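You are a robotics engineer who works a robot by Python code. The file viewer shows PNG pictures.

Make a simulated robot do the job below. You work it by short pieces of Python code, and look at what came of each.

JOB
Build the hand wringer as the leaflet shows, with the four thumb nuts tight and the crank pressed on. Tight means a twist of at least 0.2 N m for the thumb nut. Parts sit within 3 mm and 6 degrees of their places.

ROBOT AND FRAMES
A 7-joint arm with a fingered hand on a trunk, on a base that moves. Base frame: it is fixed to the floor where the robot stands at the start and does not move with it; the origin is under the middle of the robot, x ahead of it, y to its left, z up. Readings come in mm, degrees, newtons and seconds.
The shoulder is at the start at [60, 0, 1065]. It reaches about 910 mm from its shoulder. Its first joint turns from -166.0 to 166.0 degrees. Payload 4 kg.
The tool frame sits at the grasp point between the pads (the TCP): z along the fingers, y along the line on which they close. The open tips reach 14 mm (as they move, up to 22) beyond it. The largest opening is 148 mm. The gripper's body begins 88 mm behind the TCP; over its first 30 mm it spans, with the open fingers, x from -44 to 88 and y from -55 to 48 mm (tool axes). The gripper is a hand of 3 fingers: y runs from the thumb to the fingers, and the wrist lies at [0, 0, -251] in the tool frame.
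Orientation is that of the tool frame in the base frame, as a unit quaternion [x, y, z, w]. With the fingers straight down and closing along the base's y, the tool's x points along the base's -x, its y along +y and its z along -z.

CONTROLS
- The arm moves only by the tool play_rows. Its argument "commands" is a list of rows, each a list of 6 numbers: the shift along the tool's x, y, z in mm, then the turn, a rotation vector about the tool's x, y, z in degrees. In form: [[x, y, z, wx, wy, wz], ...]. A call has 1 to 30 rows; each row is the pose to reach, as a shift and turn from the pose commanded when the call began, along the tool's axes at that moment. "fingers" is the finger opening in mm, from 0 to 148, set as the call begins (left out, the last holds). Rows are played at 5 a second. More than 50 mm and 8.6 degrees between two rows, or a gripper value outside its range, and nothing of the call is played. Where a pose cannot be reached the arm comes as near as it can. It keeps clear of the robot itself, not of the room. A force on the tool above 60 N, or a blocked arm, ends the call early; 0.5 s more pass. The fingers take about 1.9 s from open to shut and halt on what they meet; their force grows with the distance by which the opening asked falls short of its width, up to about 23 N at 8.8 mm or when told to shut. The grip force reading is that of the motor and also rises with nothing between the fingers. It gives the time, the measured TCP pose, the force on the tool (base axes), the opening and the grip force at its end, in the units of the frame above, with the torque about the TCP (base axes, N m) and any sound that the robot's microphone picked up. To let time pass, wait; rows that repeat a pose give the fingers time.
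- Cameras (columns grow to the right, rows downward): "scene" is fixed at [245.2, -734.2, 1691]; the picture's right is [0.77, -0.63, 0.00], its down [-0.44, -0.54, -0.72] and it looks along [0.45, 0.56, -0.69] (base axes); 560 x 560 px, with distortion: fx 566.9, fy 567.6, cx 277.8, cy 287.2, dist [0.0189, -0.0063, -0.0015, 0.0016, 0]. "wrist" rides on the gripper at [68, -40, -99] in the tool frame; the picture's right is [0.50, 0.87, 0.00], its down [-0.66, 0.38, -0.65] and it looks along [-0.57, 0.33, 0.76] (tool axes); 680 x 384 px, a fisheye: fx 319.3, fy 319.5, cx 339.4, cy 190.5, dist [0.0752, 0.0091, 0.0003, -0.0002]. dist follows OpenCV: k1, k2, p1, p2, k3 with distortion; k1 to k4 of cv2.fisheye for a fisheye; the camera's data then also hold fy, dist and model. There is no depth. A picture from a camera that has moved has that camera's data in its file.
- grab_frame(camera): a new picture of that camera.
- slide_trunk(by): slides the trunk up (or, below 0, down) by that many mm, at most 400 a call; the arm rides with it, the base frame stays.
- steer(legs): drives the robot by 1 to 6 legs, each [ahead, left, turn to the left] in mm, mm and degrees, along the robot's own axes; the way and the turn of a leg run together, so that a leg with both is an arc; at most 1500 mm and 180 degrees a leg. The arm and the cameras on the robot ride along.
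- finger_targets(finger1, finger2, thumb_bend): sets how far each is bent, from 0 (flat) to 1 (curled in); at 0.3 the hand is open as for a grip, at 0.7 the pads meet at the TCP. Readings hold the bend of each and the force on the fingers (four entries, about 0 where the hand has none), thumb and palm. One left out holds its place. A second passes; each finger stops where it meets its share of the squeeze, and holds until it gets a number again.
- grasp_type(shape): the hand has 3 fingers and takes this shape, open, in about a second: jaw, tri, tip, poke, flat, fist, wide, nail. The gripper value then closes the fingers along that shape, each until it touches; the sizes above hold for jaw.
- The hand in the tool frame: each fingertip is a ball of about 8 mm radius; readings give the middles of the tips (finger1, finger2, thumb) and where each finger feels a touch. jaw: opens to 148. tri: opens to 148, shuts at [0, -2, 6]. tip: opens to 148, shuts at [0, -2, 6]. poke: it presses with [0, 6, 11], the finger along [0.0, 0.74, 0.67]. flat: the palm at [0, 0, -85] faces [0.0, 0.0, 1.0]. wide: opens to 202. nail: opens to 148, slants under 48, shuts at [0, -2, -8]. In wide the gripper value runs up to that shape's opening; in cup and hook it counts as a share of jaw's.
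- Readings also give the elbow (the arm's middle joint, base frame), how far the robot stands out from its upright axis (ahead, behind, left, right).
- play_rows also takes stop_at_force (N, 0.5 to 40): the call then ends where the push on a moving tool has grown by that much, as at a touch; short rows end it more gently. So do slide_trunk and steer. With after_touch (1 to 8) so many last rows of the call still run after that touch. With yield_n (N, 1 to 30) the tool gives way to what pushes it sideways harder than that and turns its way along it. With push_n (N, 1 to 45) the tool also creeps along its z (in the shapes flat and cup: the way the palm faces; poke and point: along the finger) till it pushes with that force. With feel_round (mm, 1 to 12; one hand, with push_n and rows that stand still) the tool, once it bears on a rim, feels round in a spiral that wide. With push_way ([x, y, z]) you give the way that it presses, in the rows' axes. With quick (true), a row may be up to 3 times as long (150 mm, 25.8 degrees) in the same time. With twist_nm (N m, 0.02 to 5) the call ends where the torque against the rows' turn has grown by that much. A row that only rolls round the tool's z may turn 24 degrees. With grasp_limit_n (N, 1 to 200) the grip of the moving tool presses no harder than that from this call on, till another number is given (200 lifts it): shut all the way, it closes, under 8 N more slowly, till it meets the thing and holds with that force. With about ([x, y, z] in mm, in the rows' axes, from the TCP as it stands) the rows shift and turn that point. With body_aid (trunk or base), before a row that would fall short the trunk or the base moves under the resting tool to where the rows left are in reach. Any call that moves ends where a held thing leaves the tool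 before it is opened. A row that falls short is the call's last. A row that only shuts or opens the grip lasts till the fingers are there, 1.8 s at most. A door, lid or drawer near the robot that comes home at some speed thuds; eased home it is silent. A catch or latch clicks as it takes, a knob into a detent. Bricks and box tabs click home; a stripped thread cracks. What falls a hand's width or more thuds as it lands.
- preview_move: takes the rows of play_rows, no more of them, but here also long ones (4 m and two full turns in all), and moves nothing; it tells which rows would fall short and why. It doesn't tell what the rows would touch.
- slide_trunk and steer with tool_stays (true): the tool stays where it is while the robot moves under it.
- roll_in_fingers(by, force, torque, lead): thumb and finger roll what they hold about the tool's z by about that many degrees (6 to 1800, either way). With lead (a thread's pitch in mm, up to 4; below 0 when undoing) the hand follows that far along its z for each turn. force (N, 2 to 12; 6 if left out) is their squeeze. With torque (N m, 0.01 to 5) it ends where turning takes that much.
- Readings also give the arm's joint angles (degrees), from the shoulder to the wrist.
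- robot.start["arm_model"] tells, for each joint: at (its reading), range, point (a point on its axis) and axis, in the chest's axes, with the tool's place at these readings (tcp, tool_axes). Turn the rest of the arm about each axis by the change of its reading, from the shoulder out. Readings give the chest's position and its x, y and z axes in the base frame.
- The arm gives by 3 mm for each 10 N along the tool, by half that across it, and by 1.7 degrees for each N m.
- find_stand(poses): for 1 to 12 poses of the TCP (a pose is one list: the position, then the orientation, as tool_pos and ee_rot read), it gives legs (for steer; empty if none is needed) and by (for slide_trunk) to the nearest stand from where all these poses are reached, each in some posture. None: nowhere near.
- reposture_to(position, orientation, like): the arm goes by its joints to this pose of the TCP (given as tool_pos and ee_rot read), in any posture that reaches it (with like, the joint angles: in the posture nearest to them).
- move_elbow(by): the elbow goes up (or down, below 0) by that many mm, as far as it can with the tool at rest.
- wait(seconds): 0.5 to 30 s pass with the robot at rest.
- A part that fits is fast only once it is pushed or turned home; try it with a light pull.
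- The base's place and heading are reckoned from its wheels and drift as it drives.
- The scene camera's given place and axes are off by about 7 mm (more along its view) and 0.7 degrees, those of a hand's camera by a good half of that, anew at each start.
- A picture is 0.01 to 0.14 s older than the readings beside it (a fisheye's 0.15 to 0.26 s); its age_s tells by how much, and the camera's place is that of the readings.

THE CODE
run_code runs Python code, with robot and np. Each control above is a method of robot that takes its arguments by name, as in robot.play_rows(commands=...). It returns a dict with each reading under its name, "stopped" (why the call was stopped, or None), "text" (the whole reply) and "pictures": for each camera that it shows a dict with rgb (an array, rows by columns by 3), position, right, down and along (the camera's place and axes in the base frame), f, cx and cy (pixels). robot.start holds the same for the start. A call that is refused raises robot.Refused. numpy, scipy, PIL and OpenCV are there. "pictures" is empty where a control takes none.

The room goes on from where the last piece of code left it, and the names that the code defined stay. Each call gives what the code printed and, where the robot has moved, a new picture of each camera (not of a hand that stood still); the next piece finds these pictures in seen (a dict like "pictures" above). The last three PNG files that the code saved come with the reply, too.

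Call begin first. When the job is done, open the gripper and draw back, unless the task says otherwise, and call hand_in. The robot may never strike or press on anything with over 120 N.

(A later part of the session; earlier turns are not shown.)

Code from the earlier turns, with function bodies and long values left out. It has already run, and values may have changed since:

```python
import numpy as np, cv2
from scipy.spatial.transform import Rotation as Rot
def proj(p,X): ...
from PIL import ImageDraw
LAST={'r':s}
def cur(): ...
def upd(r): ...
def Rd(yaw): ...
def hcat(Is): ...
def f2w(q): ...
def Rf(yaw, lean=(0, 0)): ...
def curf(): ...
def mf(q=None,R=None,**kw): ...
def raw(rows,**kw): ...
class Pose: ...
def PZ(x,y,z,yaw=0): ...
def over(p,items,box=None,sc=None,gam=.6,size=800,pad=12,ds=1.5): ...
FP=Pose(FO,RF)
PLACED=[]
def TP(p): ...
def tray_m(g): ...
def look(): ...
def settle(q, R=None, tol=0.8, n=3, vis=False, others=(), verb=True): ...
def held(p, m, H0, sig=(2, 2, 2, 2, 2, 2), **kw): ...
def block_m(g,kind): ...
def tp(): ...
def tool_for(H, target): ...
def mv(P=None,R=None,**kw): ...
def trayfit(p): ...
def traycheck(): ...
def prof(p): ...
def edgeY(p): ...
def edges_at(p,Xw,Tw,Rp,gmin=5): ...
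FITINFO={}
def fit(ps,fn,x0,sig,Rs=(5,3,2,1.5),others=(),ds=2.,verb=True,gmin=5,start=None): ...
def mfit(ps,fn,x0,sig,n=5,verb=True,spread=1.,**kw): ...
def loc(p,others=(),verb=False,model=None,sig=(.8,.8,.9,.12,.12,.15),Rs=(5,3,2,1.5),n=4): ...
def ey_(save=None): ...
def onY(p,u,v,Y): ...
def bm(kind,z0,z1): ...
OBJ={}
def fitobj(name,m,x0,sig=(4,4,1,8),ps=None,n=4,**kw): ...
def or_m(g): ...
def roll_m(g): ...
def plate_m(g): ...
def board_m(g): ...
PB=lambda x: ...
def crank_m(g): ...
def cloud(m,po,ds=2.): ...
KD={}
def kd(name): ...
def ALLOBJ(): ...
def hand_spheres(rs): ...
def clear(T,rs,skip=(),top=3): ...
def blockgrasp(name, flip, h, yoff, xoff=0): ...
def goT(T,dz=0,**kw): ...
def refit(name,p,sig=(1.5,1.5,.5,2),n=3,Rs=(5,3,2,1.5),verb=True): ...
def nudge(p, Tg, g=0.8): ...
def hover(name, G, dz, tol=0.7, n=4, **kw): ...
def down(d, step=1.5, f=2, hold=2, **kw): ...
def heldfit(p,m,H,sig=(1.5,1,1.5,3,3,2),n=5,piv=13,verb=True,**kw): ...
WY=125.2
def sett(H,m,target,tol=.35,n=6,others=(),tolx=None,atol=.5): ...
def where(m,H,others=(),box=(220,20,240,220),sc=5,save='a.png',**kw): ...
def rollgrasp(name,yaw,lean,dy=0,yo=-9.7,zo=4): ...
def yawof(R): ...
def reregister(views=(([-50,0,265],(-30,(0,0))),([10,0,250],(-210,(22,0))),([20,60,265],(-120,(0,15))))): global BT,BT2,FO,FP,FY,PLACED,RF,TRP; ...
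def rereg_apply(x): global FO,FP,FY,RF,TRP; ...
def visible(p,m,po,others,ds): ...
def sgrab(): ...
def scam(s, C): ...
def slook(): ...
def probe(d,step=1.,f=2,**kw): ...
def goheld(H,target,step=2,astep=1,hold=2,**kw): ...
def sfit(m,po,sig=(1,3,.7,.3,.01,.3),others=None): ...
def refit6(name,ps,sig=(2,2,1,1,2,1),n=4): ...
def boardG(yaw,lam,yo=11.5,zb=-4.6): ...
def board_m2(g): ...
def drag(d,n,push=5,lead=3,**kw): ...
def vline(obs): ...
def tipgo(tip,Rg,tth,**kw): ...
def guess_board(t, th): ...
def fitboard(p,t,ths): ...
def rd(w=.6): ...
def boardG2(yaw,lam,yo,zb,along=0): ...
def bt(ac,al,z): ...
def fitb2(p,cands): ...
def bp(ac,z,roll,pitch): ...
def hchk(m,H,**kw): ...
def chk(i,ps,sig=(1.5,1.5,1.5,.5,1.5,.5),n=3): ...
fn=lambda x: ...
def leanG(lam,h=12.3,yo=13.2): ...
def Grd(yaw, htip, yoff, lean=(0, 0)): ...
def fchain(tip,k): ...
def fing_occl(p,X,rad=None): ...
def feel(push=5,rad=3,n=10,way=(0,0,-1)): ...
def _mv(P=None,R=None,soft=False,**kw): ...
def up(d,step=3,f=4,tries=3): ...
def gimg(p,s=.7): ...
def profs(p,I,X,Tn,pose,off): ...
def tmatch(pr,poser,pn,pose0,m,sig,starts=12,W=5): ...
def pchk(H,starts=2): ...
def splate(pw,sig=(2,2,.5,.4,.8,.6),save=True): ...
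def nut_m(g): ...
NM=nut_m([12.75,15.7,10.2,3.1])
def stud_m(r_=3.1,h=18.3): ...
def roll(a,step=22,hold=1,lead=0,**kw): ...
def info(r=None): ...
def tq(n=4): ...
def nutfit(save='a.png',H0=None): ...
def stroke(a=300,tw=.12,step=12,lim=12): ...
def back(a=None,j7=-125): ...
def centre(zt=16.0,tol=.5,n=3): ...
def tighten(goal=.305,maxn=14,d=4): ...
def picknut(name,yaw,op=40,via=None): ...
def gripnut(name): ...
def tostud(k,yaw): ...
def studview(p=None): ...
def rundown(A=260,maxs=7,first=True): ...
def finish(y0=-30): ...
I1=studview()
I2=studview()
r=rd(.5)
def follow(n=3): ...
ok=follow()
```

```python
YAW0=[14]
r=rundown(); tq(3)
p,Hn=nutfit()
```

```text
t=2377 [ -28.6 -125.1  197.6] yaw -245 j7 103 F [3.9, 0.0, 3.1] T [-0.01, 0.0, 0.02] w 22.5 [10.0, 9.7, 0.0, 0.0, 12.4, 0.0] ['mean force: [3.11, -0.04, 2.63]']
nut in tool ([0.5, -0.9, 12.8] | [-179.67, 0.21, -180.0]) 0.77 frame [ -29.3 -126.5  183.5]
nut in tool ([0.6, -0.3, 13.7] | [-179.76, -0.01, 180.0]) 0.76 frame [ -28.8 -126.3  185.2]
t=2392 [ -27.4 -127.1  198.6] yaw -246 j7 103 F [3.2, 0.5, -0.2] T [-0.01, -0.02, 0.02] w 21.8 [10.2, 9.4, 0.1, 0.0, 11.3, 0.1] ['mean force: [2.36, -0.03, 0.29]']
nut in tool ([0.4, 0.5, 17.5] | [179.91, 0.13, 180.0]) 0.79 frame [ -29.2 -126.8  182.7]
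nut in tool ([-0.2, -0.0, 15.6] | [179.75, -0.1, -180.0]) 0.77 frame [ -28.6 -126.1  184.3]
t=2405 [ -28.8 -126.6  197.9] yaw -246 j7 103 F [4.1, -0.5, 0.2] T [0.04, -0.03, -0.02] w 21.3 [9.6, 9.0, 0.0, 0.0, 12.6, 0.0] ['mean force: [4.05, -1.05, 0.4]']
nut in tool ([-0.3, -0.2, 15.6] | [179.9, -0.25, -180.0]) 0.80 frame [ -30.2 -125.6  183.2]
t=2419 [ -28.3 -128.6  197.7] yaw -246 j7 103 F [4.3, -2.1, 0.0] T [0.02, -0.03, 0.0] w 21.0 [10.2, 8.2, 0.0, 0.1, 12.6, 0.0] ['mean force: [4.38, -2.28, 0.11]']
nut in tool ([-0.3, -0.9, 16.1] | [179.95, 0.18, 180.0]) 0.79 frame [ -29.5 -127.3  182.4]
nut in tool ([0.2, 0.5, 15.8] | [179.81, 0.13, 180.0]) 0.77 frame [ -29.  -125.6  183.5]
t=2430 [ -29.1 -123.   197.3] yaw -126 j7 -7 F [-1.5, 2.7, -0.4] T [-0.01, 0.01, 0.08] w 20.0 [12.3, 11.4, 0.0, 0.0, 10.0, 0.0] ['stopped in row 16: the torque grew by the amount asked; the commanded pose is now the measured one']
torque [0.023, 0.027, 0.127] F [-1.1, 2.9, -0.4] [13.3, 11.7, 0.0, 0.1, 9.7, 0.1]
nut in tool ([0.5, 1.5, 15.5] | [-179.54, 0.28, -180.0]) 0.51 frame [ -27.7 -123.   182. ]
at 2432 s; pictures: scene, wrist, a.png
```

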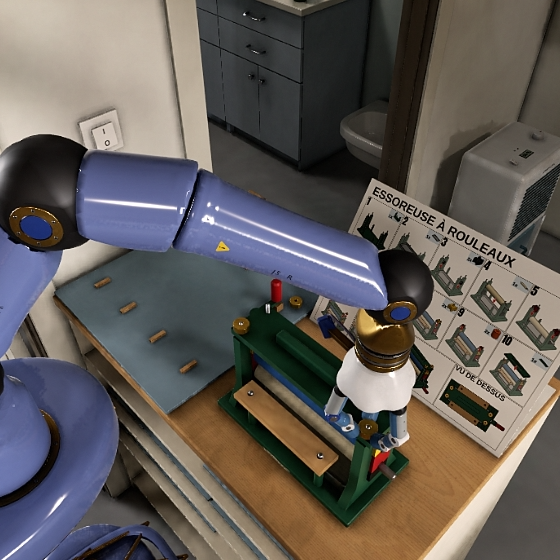

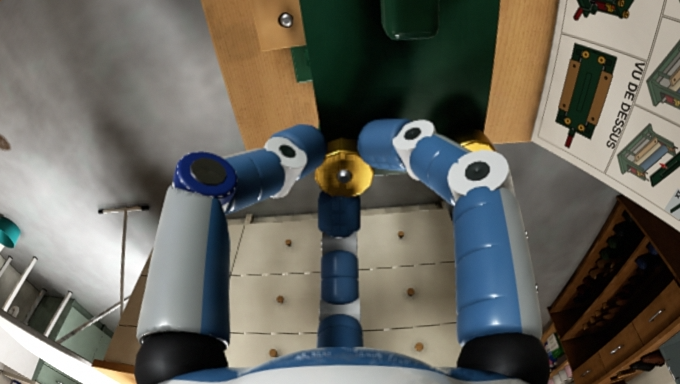

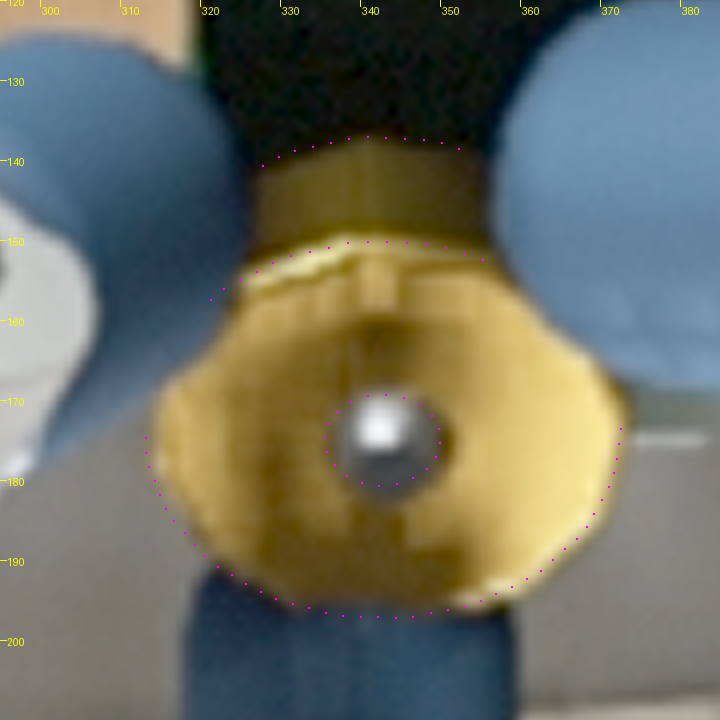

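```python
t=finish()
p,Hn=nutfit()
r=raw([[0]*6]*4,fingers=36); tq(4)
r=up(60)
PLACED.append((NM,FP*PZ(-28,-WY,180.7)))
for yaw in range(-250,100,15):
    T=OBJ['nut4'][1]*Pose([0,0,15.6],Rd(yaw)); print(yaw,clear(T,(25,25,25),skip=('nut4',)))
```

```text
nut in tool ([0.1, -0.1, 16.2] | [179.56, -0.38, -180.0]) 0.65 frame [ -29.4 -125.4  182.2]
torque [-0.03, -0.01, 0.015] F [-1.9, -0.0, 0.0] [11.9, 13.5, 0.0, 0.0, 12.8, 0.0]
t=2443 [ -29.2 -124.6  197. ] yaw -59 j7 -69 F [-0.1, -0.1, 0.6] T [-0.01, -0.02, 0.18] w 20.7 [17.6, 19.3, 0.1, 0.0, 18.7, 0.0] ['stopped in row 13: the torque grew by the amount asked; the commanded pose is now the measured one']
torque [-0.013, 0.007, 0.167] F [0.4, -0.3, 0.3] [17.7, 19.1, 0.0, 0.1, 18.8, 0.0]
0 yaw -63.4 0.23   torque [-0.032, -0.008, 0.222] F [2.1, -1.7, 0.2] [18.1, 19.5, 0.0, 0.0, 18.7, 0.0]
1 yaw -67.2 0.24   torque [-0.01, -0.025, 0.227] F [2.0, -2.0, -0.0] [17.7, 19.8, 0.1, 0.0, 19.5, 0.0]
2 yaw -71.3 0.24   torque [-0.01, -0.038, 0.218] F [1.9, -1.8, 0.9] [18.1, 20.6, 0.1, 0.0, 19.6, 0.1]
3 yaw -75.2 0.25   torque [-0.04, -0.005, 0.255] F [-0.2, -1.0, 1.1] [17.8, 19.9, 0.0, 0.0, 20.0, 0.1]
4 yaw -79.4 0.29   torque [-0.012, 0.008, 0.272] F [-0.3, -0.3, -0.4] [18.7, 19.2, 0.0, 0.1, 20.3, 0.0]
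5 yaw -83.2 0.29   torque [0.01, 0.0, 0.283] F [0.0, 0.1, 0.5] [18.9, 19.3, 0.0, 0.1, 20.1, 0.0]
6 yaw -87.3 0.31   torque [0.0, -0.002, 0.298] F [-0.4, 0.2, 0.1] [18.6, 19.5, 0.0, 0.0, 19.9, 0.0]
7 yaw -91.4 0.35   torque [-0.002, -0.01, 0.318] F [0.3, -0.0, 0.3] [19.4, 20.0, 0.0, 0.0, 19.7, 0.0]
nut in tool ([0.2, 0.6, 16.1] | [-179.64, 0.5, -180.0]) 0.68 frame [ -28.1 -124.2  181. ]
torque [0.002, 0.005, -0.002] F [0.0, 0.0, 0.1] [0.1, 0.0, 0.1, 0.0, 0.1, 0.0]
t=2475 f [ -28.8 -125.2  257.1] yaw -91.7 z [0.0, 0.003] F [-0.4  0.3  1.2] T [0.03, 0.02, 0.01] w 36.4 gf 0.1 j7 -39.7   ['mean force: [0.09, 0.13, -0.01]', "joints allow a turn about the tool's z of: [250.0, -170.0]"]
-250 [(-14.9, 'leaf', 'cam'), (-10.3, 'crank', 'f2.0'), (-8.5, 'fix', 'f2.2')]
-235 [(-12.2, 'leaf', 'cam'), (-9.4, 'crank', 'f2.2'), (-8.5, 'fix', 'f2.2')]
-220 [(-8.0, 'leaf', 'f1.2'), (-1.6, 'fix', 'f2.2'), (-0.4, 'crank', 'f2.2')]
-205 [(-8.9, 'leaf', 'f1.1'), (6.7, 'fix', 'f2.2'), (8.7, 'crank', 'f2.2')]
-190 [(-6.2, 'leaf', 'f1.0'), (13.1, 'fix', 'f2.2'), (17.4, 'crank', 'f2.2')]
-175 [(5.9, 'leaf', 'f1.0'), (8.5, 'fix', 'f3.2'), (13.2, 'crank', 'f3.2')]
-160 [(0.2, 'fix', 'f3.2'), (3.6, 'crank', 'f3.2'), (17.3, 'leaf', 'f2.2')]
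-145 [(-6.7, 'crank', 'f3.2'), (-6.5, 'fix', 'f3.2'), (11.6, 'leaf', 'f2.2')]
-130 [(-10.3, 'crank', 'f3.0'), (-8.5, 'fix', 'f3.2'), (5.4, 'leaf', 'f2.2')]
-115 [(-9.4, 'crank', 'f3.2'), (-8.5, 'fix', 'f3.2'), (-1.0, 'leaf', 'f2.2')]
-100 [(-8.0, 'leaf', 'f2.2'), (-1.6, 'fix', 'f3.2'), (-0.4, 'crank', 'f3.2')]
-85 [(-8.9, 'leaf', 'f2.1'), (6.7, 'fix', 'f3.2'), (8.7, 'crank', 'f3.2')]
-70 [(-6.2, 'leaf', 'f2.0'), (13.1, 'fix', 'f3.2'), (17.4, 'crank', 'f3.2')]
-55 [(5.9, 'leaf', 'f2.0'), (8.5, 'fix', 'f1.2'), (13.2, 'crank', 'f1.2')]
-40 [(0.2, 'fix', 'f1.2'), (3.6, 'crank', 'f1.2'), (17.3, 'leaf', 'f3.2')]
-25 [(-6.7, 'crank', 'f1.2'), (-6.5, 'fix', 'f1.2'), (11.6, 'leaf', 'f3.2')]
-10 [(-10.3, 'crank', 'f1.0'), (-8.5, 'fix', 'f1.2'), (5.4, 'leaf', 'f3.2')]
5 [(-9.4, 'crank', 'f1.2'), (-8.5, 'fix', 'f1.2'), (-1.0, 'leaf', 'f3.2')]
20 [(-8.0, 'leaf', 'f3.2'), (-1.6, 'fix', 'f1.2'), (-0.4, 'crank', 'f1.2')]
35 [(-8.9, 'leaf', 'f3.1'), (6.7, 'fix', 'f1.2'), (8.7, 'crank', 'f1.2')]
50 [(-6.2, 'leaf', 'f3.0'), (13.1, 'fix', 'f1.2'), (17.4, 'crank', 'f1.2')]
65 [(5.9, 'leaf', 'f3.0'), (8.5, 'fix', 'f2.2'), (13.2, 'crank', 'f2.2')]
80 [(0.2, 'fix', 'f2.2'), (3.6, 'crank', 'f2.2'), (16.1, 'leaf', 'cam')]
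95 [(-6.7, 'crank', 'f2.2'), (-6.5, 'fix', 'f2.2'), (-0.9, 'leaf', 'cam')]
at 2475 s; pictures: scene, wrist, a.png
```

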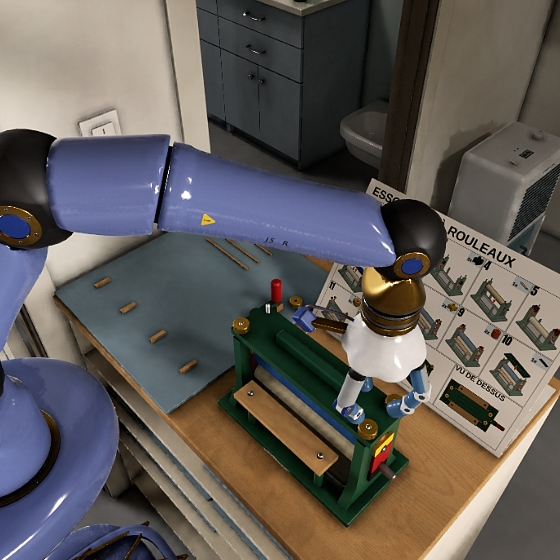

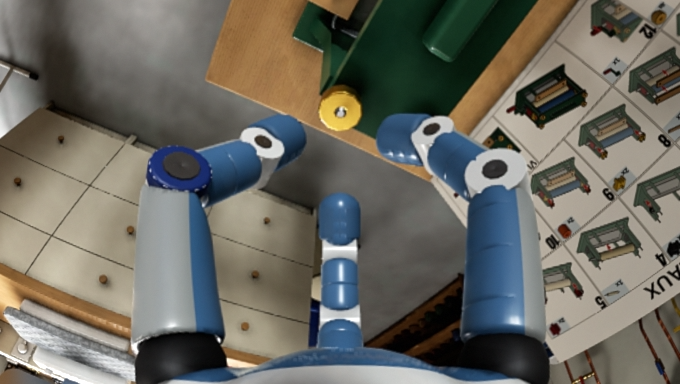

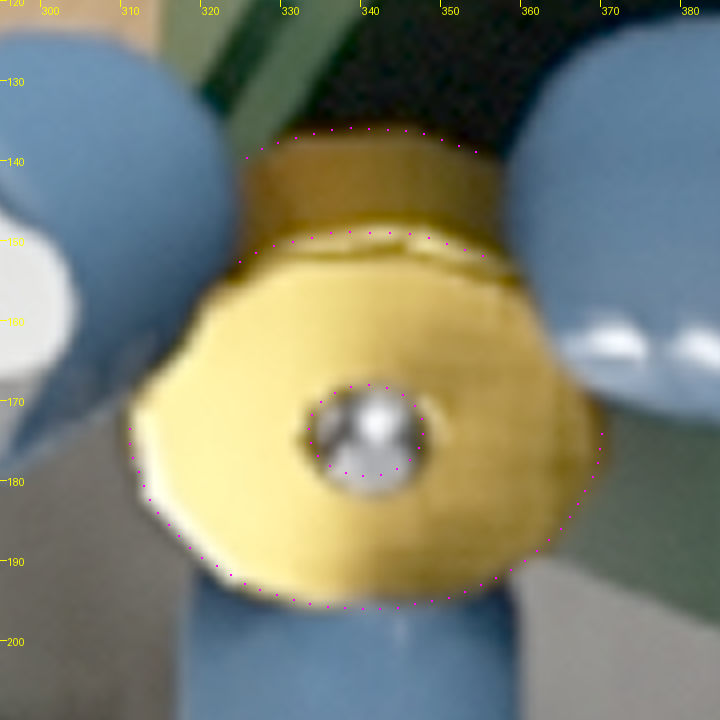

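```python
r=mf([60,215,270],Rf(-52),step=25)
r=mf([175,235,170],step=15,fingers=35)
r=mf([186,222,115],step=6,stop_at_force=2)
p=look()
for k in ('nut4','crank'): 
    po=refit(k,p,sig=(2,2,.5,1),verb=False); print(k,FP.inv()*po,FITINFO['score'])
I=over(p,[OBJ['nut4'],OBJ['crank']],box=(180,0,320,260),sc=3.5,gam=.6); d=ImageDraw.Draw(I)
for z in range(3,200,5):
    u=proj(p,f2w([184+.573*z,182,z])[None])[0]; X_,Y_=(u[0]-180)*3.5,u[1]*3.5; d.ellipse([X_-2,Y_-2,X_+2,Y_+2],fill=(255,0,0))
I.save('a.png')
```

```text
t=2478 f [ 60.  215.4 271. ] yaw -52.3 z [0.0, 0.0] F [ 0.3 -0.2 -0.2] T [0.01, -0.01, -0.02] w 36.4 gf 0.0 j7 -32.6   ["joints allow a turn about the tool's z of: [210.0, -180.0]"]
t=2481 f [174.7 235.3 170. ] yaw -52.3 z [0.0, 0.0] F [-0.2  0.  -0.4] T [0.02, -0.01, 0.0] w 35.7 gf 0.1 j7 -26.7   ["joints allow a turn about the tool's z of: [230.0, -160.0]"]
t=2484 f [187.3 221.7 114.6] yaw -52.3 z [0.001, 0.002] F [ 0.5 -0.1  0.1] T [0.0, 0.02, -0.01] w 35.7 gf 0.1 j7 -27.6   ["joints allow a turn about the tool's z of: [230.0, -160.0]"]
nut4 ([187.4, 218.7, 7.9] | [0.0, 0.0, -0.0]) 0.7056733225888573
crank ([102.0, 244.6, 8.0] | [0.0, 0.0, -2.29]) 0.6192472670933626
at 2484 s; pictures: scene, wrist, a.png
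```

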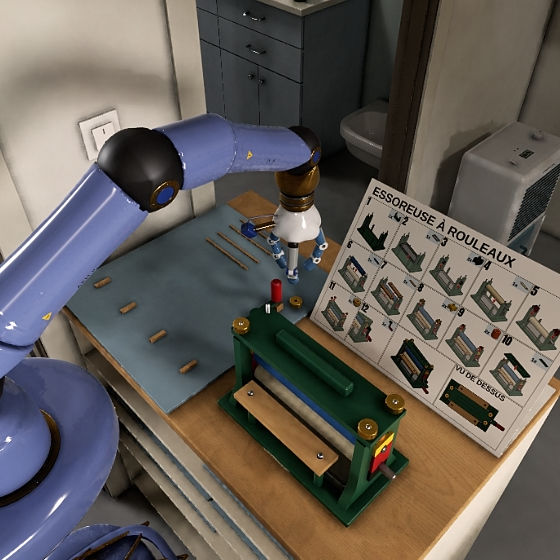

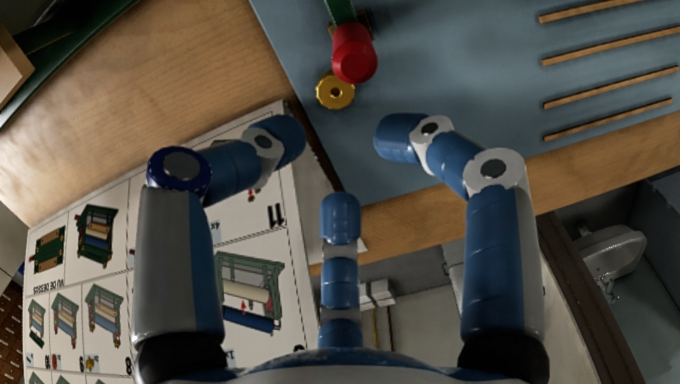

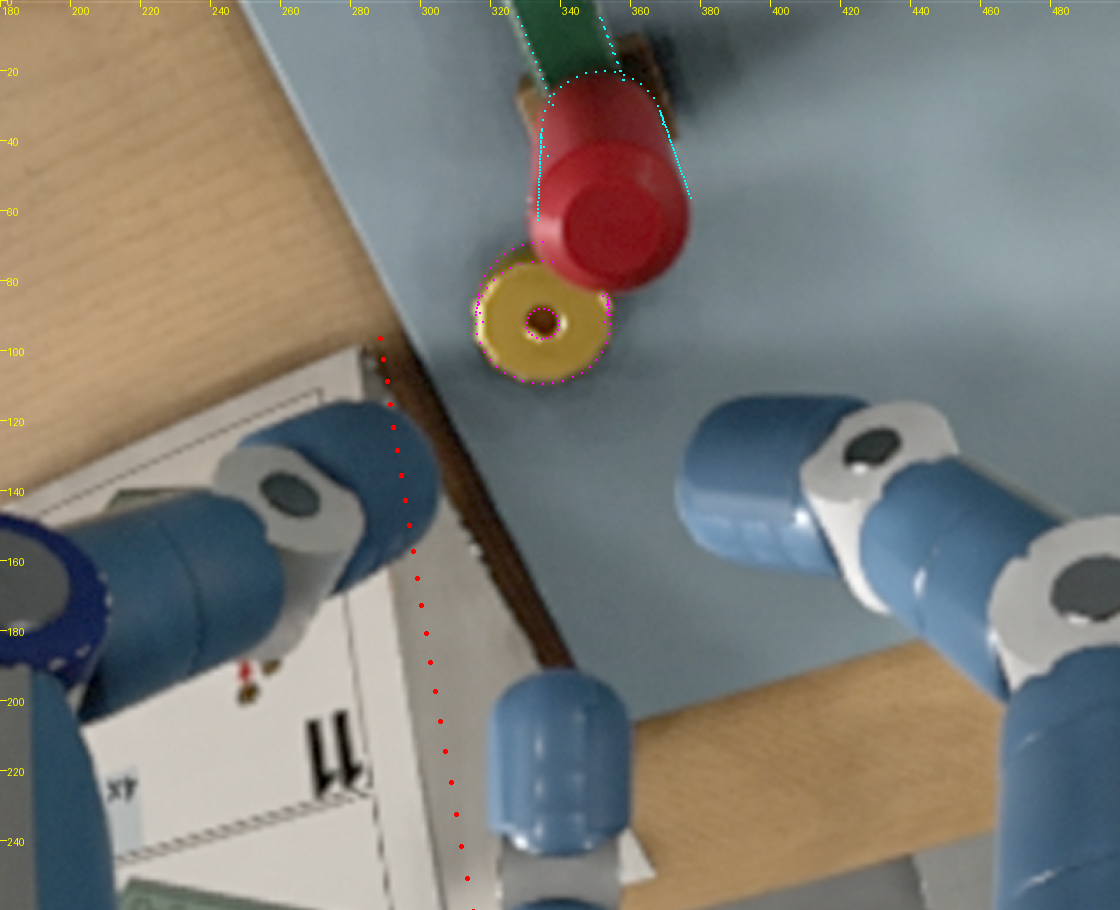

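```python
OBJ['nut4']=(NM,refit('nut4',p,sig=(2,2,.5,.01),verb=False))
G=Pose([0,0,15.6],Rd(-55))
T=OBJ['nut4'][1]*G
r=mv(T.P+[0,0,85],T.R,step=3,stop_at_force=2)
r=down(62,step=2.5,f=2); assert not r['stopped']
p,po,e=hover('nut4',G,20,sig=(2,2,.5,.01),tol=.5); OBJ['nut4']=(NM,po)
print(FITINFO['score']); assert FITINFO['score']>.5 and np.abs(e[:2]).max()<1
H=gripnut('nut4')
```

```text
t=2485 f [186.8 218.8 108.3] yaw -54.8 z [0.0, 0.0] F [ 0.3  0.7 -0.1] T [-0.01, 0.0, -0.03] w 35.7 gf 0.1 j7 -25.5   ["joints allow a turn about the tool's z of: [230.0, -160.0]"]
t=2490 f [186.  219.7  45.3] yaw -54.8 z [0.001, 0.002] F [ 0.3 -0.6  0.1] T [0.03, 0.01, 0.0] w 35.7 gf 0.0 j7 -24.6   ['mean force: [-0.07, -0.17, -0.09]', "joints allow a turn about the tool's z of: [230.0, -170.0]"]
hover 4 err [0.2 1.7 0.6] [-0.2  0.  -0.1] thing ([188.8, 220.3, 7.9] | [0.0, 0.0, 0.0]) score 0.61
0.608470472901735
Traceback (most recent call last):
  File "code269", line 7, in <module>
    print(FITINFO['score']); assert FITINFO['score']>.5 and np.abs(e[:2]).max()<1
                                    ^^^^^^^^^^^^^^^^^^^^^^^^^^^^^^^^^^^^^^^^^^^^^
AssertionError
at 2494 s; pictures: scene, wrist
```

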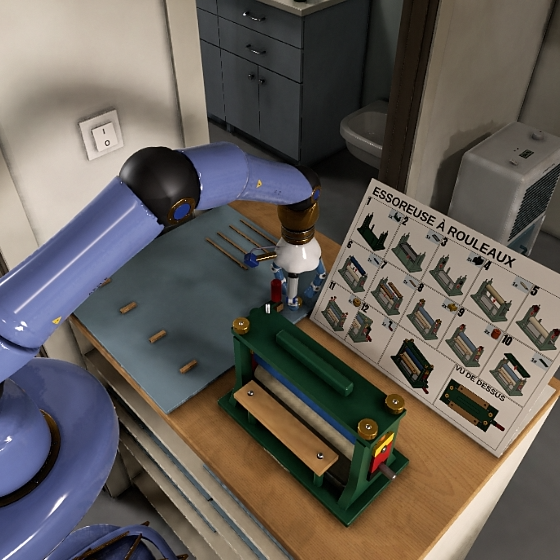

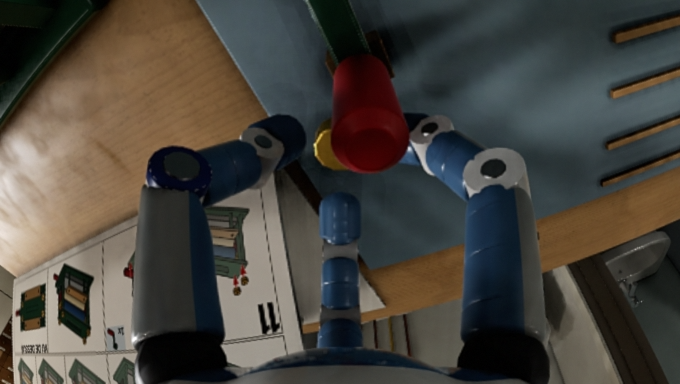

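```python
OBJ['nut4']=(NM,FP*PZ(187.4,218.7,7.9))
r=mf([187.4,218.7,42],step=1,hold=2,stop_at_force=2)
p=look(); over(p,[OBJ['nut4'],OBJ['crank']],box=(280,80,120,120),sc=7,gam=.5,ds=1).save('a.png')
r=down(16,step=1,f=1.5); assert not r['stopped']
p=look(); over(p,[OBJ['nut4'],OBJ['crank']],box=(280,100,120,120),sc=7,gam=.5,ds=1).save('b.png')
```

```text
t=2495 f [186.4 220.7  43.1] yaw -55.1 z [-0.002, -0.003] F [ 0.2  0.8 -0.4] T [-0.01, 0.0, 0.02] w 35.7 gf 0.1 j7 -24.2   ['mean force: [0.01, -0.22, -0.23]', "joints allow a turn about the tool's z of: [230.0, -170.0]"]
t=2499 f [187.4 220.8  26.9] yaw -55.1 z [-0.002, -0.003] F [ 0.8 -0.9 -0.4] T [-0.01, 0.01, -0.01] w 35.7 gf 0.0 j7 -24.0   ['mean force: [0.26, -0.07, 0.1]', "joints allow a turn about the tool's z of: [230.0, -170.0]"]
at 2499 s; pictures: scene, wrist, a.png, b.png
```

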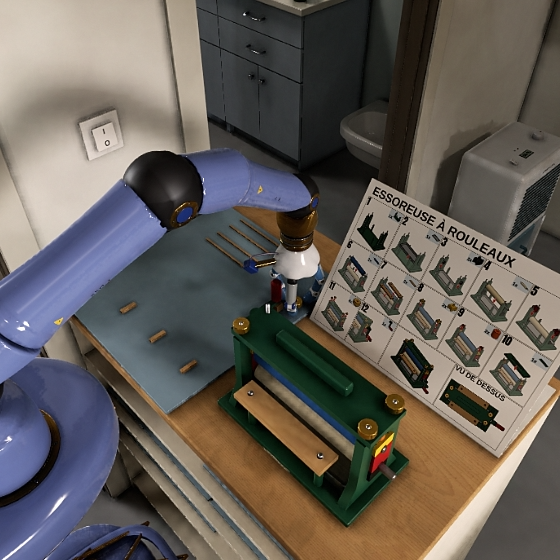

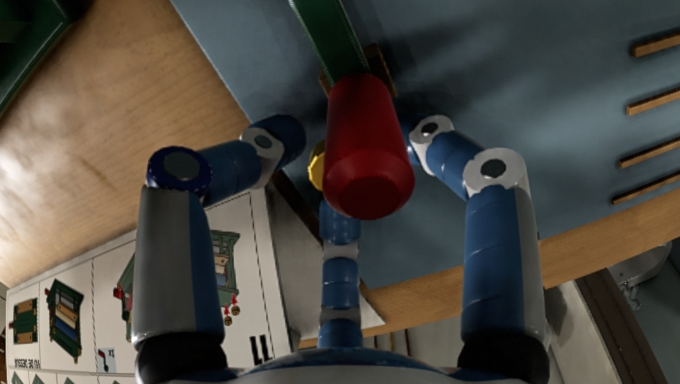

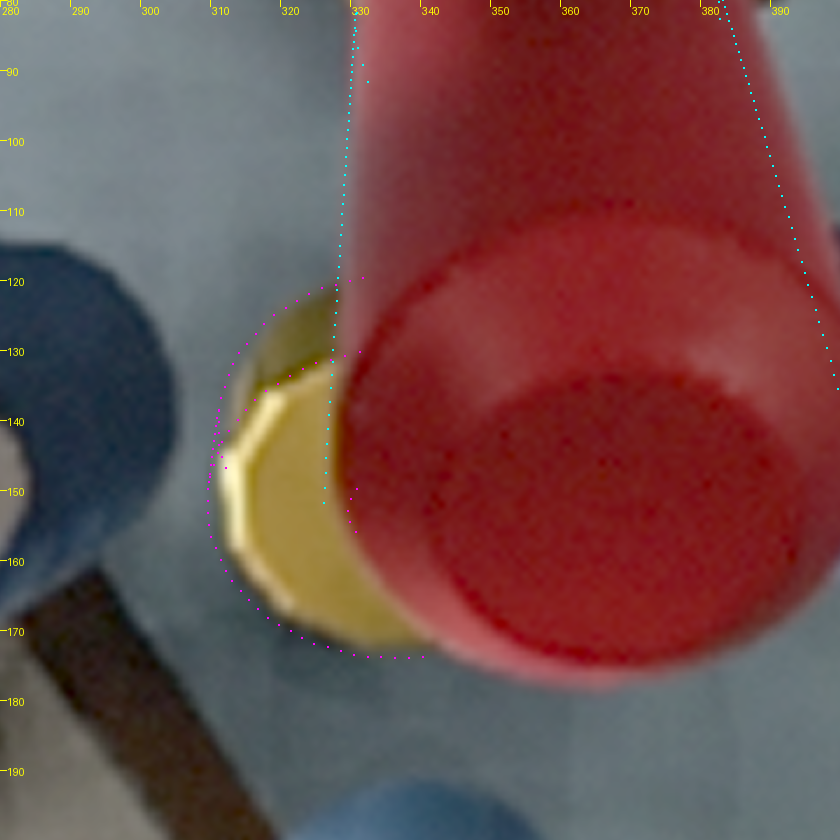

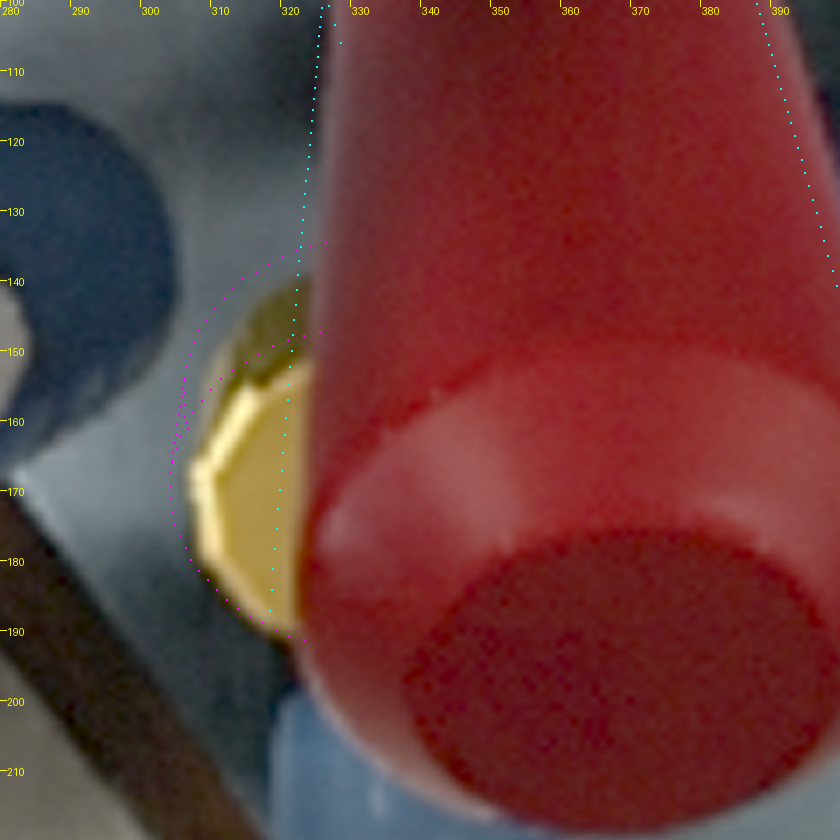

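```python
r=raw([[-.7*k/3,-.9*k/3,0,0,0,0] for k in (1,2,3,3)],fingers=31)
r=down(max(curf()[2]-23.2,.1),step=.5,f=1.5)
r=raw([[0]*6]*5,fingers=0,grasp_limit_n=12); r=rd(.5)
r=up(80,step=2.5,f=3)
p=look(); H=heldfit(p,NM,Pose([0,0,15.5],Rot.from_euler('y',180,degrees=True)),sig=(1,1,1,1.5,1.5,.01),piv=11,verb=False); print(H,FITINFO['score'], np.round(H.inv()(np.array(LAST['r']['fingertips'])),1).tolist())
over(p,[(NM,TP(p)*H)],box=(280,110,120,120),sc=7,gam=.5,ds=1).save('a.png'); del OBJ['nut4']; KD.clear()
```

```text
t=2502 f [186.4 220.3  22.7] yaw -55.1 z [-0.002, -0.003] F [ 0.7 -0.1  0.6] T [0.04, 0.0, -0.01] w 31.0 gf 0.0 j7 -24.0   ['mean force: [0.06, 0.2, 0.74]', 'touch: [[18.6, 11.7, 15.4], -, -]', "joints allow a turn about the tool's z of: [230.0, -170.0]"]
tip [171.8 210.4  17.4] [0.3, -17.7, 5.0] ['mean force: [-0.12, 0.32, -0.14]'] [10.8, 10.9, 0.0, 0.0, 11.3, 0.0] [[11.2, 6.2, 5.1], [-10.6, 7.0, 4.5], [0.1, -13.5, 4.9]]
t=2512 f [186.4 219.4 103. ] yaw -55.1 z [-0.002, -0.003] F [-0.7  0.2  0.7] T [0.01, -0.02, 0.0] w 22.6 gf 11.7 j7 -25.4   ['mean force: [0.27, 0.1, -0.46]', 'touch: [[11.3, 5.9, 4.2], [-11.2, 6.7, 5.3], [0.1, -12.3, 4.6]]', "joints allow a turn about the tool's z of: [230.0, -170.0]"]
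([-0.2, 0.4, 15.2] | [-179.14, 0.5, -180.0]) 0.8197054907100356 [[-16.1, 7.9, 9.8], [14.6, 8.8, 9.6], [-0.4, -17.9, 10.5]]
at 2512 s; pictures: scene, wrist, a.png
```

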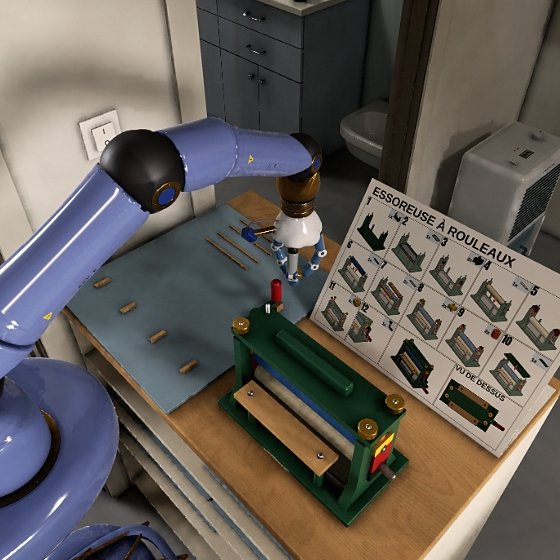

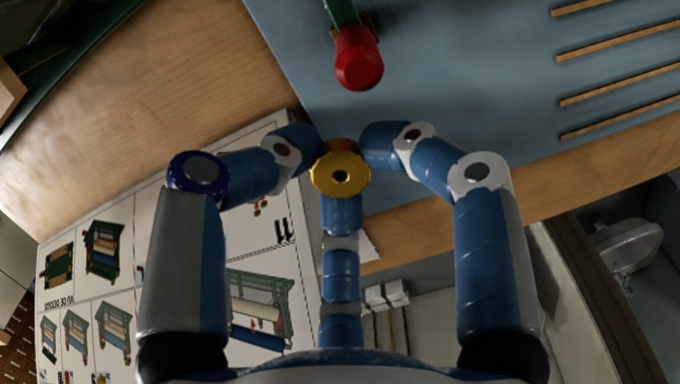

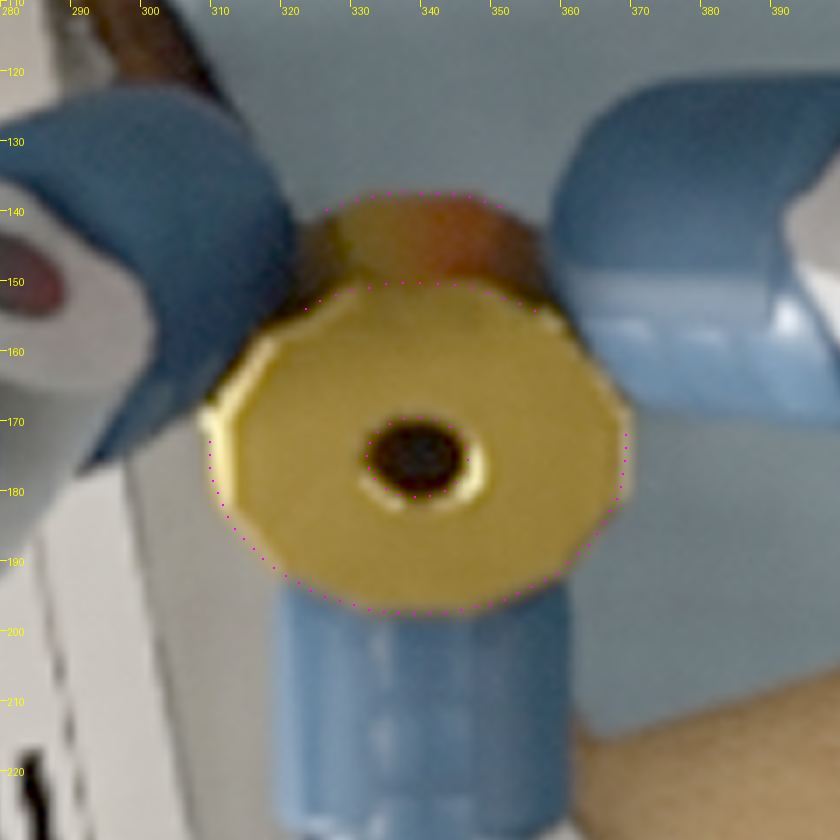

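```python
tostud('FL',-45)
I1=studview(); r=roll(-85,hold=2); info(r); I2=studview(); p,Hn=nutfit(None); hcat([I1,I2]).save('b.png')
```

```text
t=2520 f [ 28.3 122.6 236. ] yaw -45.3 z [-0.002, 0.001] F [ 0.3  0.1 -0.5] T [0.02, 0.0, -0.02] w 21.9 gf 11.7 j7 -52.3   ['mean force: [-0.01, 0.02, -0.98]', 'touch: [[10.7, 6.5, 5.0], [-11.5, 6.3, 6.2], [1.0, -11.9, 5.7]]', "joints allow a turn about the tool's z of: [240.0, -170.0]"]
[29.5, 16.9, 23.1, 101.3, -7.4, 63.4, -52.3] [-273.3  168.9  598.6]
axis pixel [339.4 130.1]
t=2521 [ 28.8 122.7 236.2] yaw 40 j7 -133 F [0.8, 0.2, -0.9] T [0.02, 0.0, 0.0] w 21.5 [9.6, 9.9, 0.0, 0.0, 10.9, 0.0] ['mean force: [0.25, 0.46, -0.4]']
axis pixel [339.4 129.9]
nut in tool ([0.1, 0.4, 15.1] | [-179.92, -0.19, 180.0]) 0.77 frame [ 28.5 122.7 220.5]
at 2521 s; pictures: scene, wrist, b.png
```

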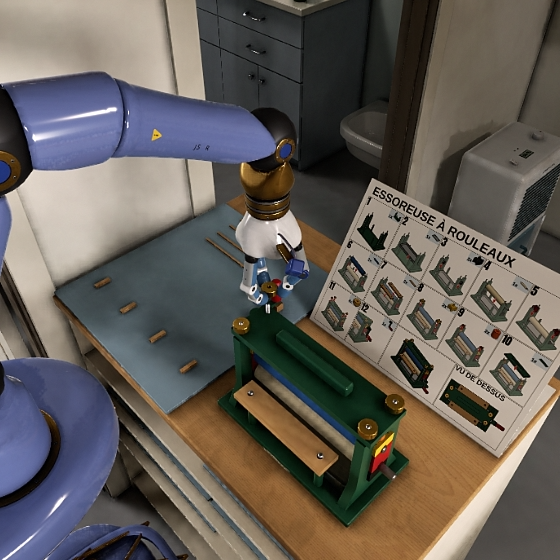

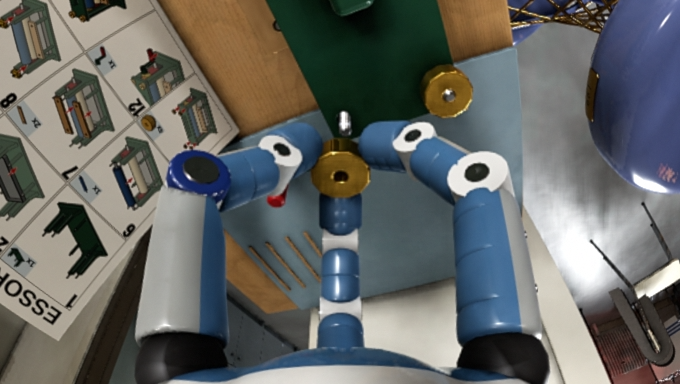

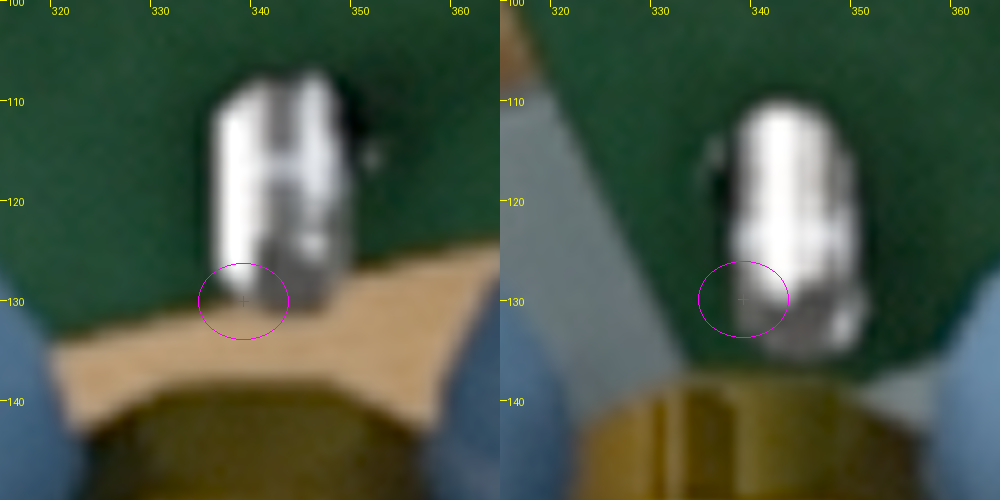

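```python
r=probe([-1.55,2.3,-2],step=.6,f=3); r=raw([[0]*6]*2)
I1=studview(); I1.save('b.png')
r=down(curf()[2]-219,step=1.2,f=2.5); assert not r['stopped']
r=down(22,step=.8,f=2.5)
r=rd(.5)
p,Hn=nutfit()
```

```text
t=2523 f [ 26.7 125.3 232.9] yaw 39.4 z [-0.001, -0.003] F [ 0.3  0.1 -1. ] T [-0.03, 0.0, 0.01] w 21.8 gf 12.1 j7 -132.4   ['touch: [[10.6, 5.4, 5.4], [-10.8, 5.8, 5.2], [0.2, -12.1, 4.8]]', "joints allow a turn about the tool's z of: [320.0, -80.0]"]
axis pixel [339.4 133.1]
t=2527 f [ 27.4 126.5 218.4] yaw 39.4 z [-0.001, -0.003] F [-0.3  0.2  0. ] T [-0.02, 0.0, -0.01] w 22.0 gf 12.1 j7 -131.8   ['mean force: [-0.34, -0.17, -0.63]', 'touch: [[10.8, 5.4, 4.7], [-10.6, 7.1, 5.1], [0.4, -13.3, 4.7]]', "joints allow a turn about the tool's z of: [320.0, -80.0]"]
t=2533 f [ 27.3 125.6 199.7] yaw 39.4 z [-0.001, -0.003] F [-0.8 -1.5  1. ] T [-0.02, 0.01, 0.0] w 19.9 gf 12.1 j7 -130.8 | stop: stopped in row 27: the force on the tool changed by as much as was asked; the commanded pose now lies on the row's line, as far along as the tool got ['touch: [[11.0, 6.1, 4.7], [-11.7, 6.3, 4.6], [0.4, -13.0, 4.8]]', "joints allow a turn about the tool's z of: [360.0, -80.0]", "stopped in row 27: the force on the tool changed by as much as was asked; the commanded pose now lies on the row's line, as far along as the tool got"]
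tip [ 36.9 113.9 194.5] [0.0, -15.1, 5.2] ['mean force: [-0.27, -0.88, 0.96]'] [8.5, 8.5, 0.0, 0.1, 9.0, 0.0] [[11.3, 5.5, 3.6], [-10.4, 6.2, 3.4], [0.7, -12.0, 4.6]]
nut in tool ([0.4, -0.1, 14.7] | [-179.68, 0.54, -180.0]) 0.69 frame [ 27.6 125.  184.4]
at 2533 s; pictures: scene, wrist, b.png, a.png
```

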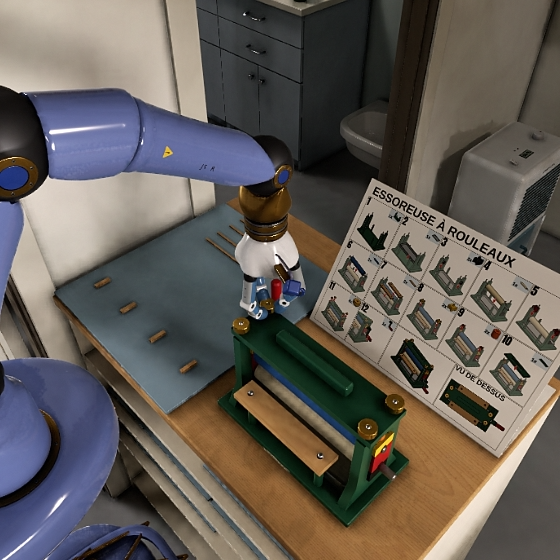

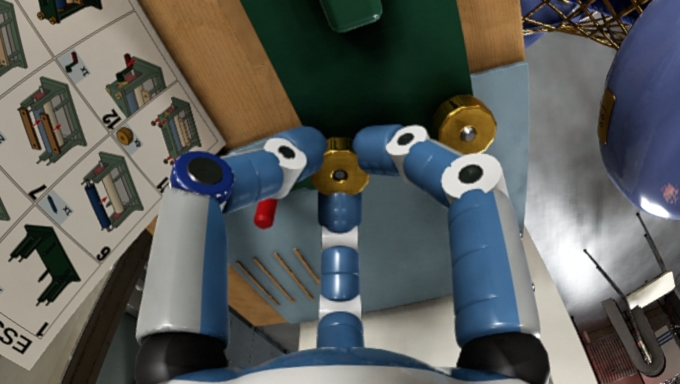

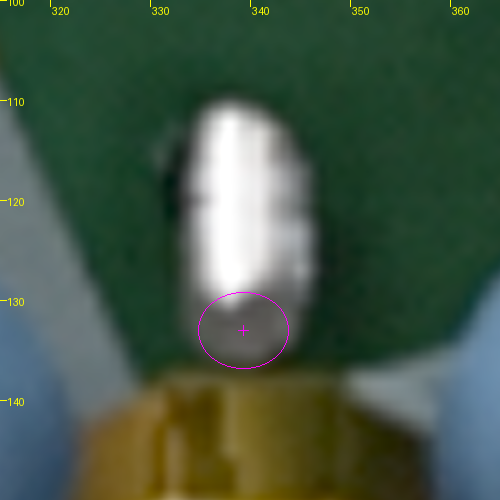

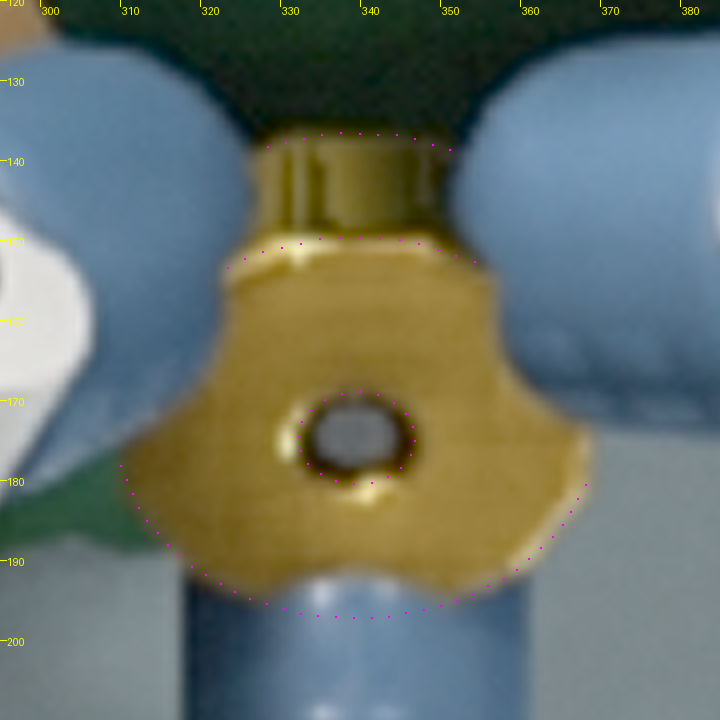

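```python
YAW0=[39]
r=raw([[0]*6]*3,fingers=33); centre(zt=15.0,tol=.8,n=2)
r=raw([[0]*6]*4,fingers=0,grasp_limit_n=12); info(r)
r=rundown(); tq(3)
p,Hn=nutfit()
```

```text
nut in tool ([0.7, -0.2, 14.3] | [-178.91, 0.27, -180.0]) 0.73 frame [ 27.5 124.8 184.5]
t=2536 [ 27.6 125.2 199.3] yaw 39 j7 -131 F [-0.1, -1.2, -0.5] T [-0.02, 0.0, -0.01] w 20.8 [8.0, 6.7, 0.0, 0.0, 8.9, 0.0] ['mean force: [0.35, -0.49, 0.06]']
t=2542 [ 27.8 124.8 196.6] yaw -220 j7 112 F [1.4, -0.7, 3.3] T [-0.05, -0.04, 0.05] w 20.4 [12.3, 11.2, 0.0, 0.0, 12.2, 0.0] ['mean force: [1.54, -1.75, 2.35]']
nut in tool ([1.1, -0.4, 13.3] | [-178.82, 0.45, -180.0]) 0.68 frame [ 26.7 124.8 182.1]
nut in tool ([0.2, -0.2, 13.4] | [-179.52, 0.4, -180.0]) 0.73 frame [ 27.5 124.1 182.8]
t=2556 [ 27.4 124.3 198.1] yaw -221 j7 113 F [3.4, -0.4, 0.1] T [-0.01, -0.03, -0.01] w 21.0 [10.2, 9.5, 0.0, 0.0, 11.2, 0.1] ['mean force: [2.54, -0.41, -0.22]']
nut in tool ([0.3, -0.0, 16.1] | [-179.09, -0.08, 180.0]) 0.75 frame [ 26.7 124.4 183.9]
t=2568 [ 26.9 124.  197.5] yaw -221 j7 113 F [3.8, 0.5, 0.3] T [0.01, -0.05, 0.01] w 21.0 [10.8, 9.4, 0.0, 0.0, 12.4, 0.1] ['mean force: [3.12, 1.3, -0.06]']
nut in tool ([0.2, -0.0, 16.9] | [-179.42, 0.0, -180.0]) 0.80 frame [ 27.2 124.2 182.4]
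nut in tool ([-0.1, -0.7, 15.5] | [-179.24, 0.19, -180.0]) 0.71 frame [ 26.4 124.4 182.2]
t=2582 [ 27.9 124.6 196.8] yaw -221 j7 112 F [1.1, -1.7, 0.5] T [0.01, -0.02, 0.02] w 21.2 [11.0, 10.8, 0.0, 0.1, 10.3, 0.0] ['mean force: [0.55, -1.13, 0.02]']
nut in tool ([0.3, 0.0, 17.5] | [-179.43, 0.24, -180.0]) 0.73 frame [ 27.5 124.9 180.9]
nut in tool ([-0.1, 0.0, 14.7] | [-179.42, 0.12, -180.0]) 0.74 frame [ 27.2 124.2 181.5]
t=2593 [ 25.2 125.7 195.5] yaw -101 j7 -1 F [0.3, -0.2, 0.5] T [0.01, 0.01, 0.11] w 20.2 [10.1, 11.7, 0.0, 0.0, 10.0, 0.0] ['stopped in row 16: the torque grew by the amount asked; the commanded pose is now the measured one']
torque [0.01, 0.017, 0.133] F [0.7, -0.2, 0.4] [10.1, 11.6, 0.0, 0.0, 9.9, 0.1]
nut in tool ([0.6, 0.9, 15.2] | [-179.4, 0.93, -180.0]) 0.65 frame [ 26.8 125.8 180.4]
at 2594 s; pictures: scene, wrist, a.png
```

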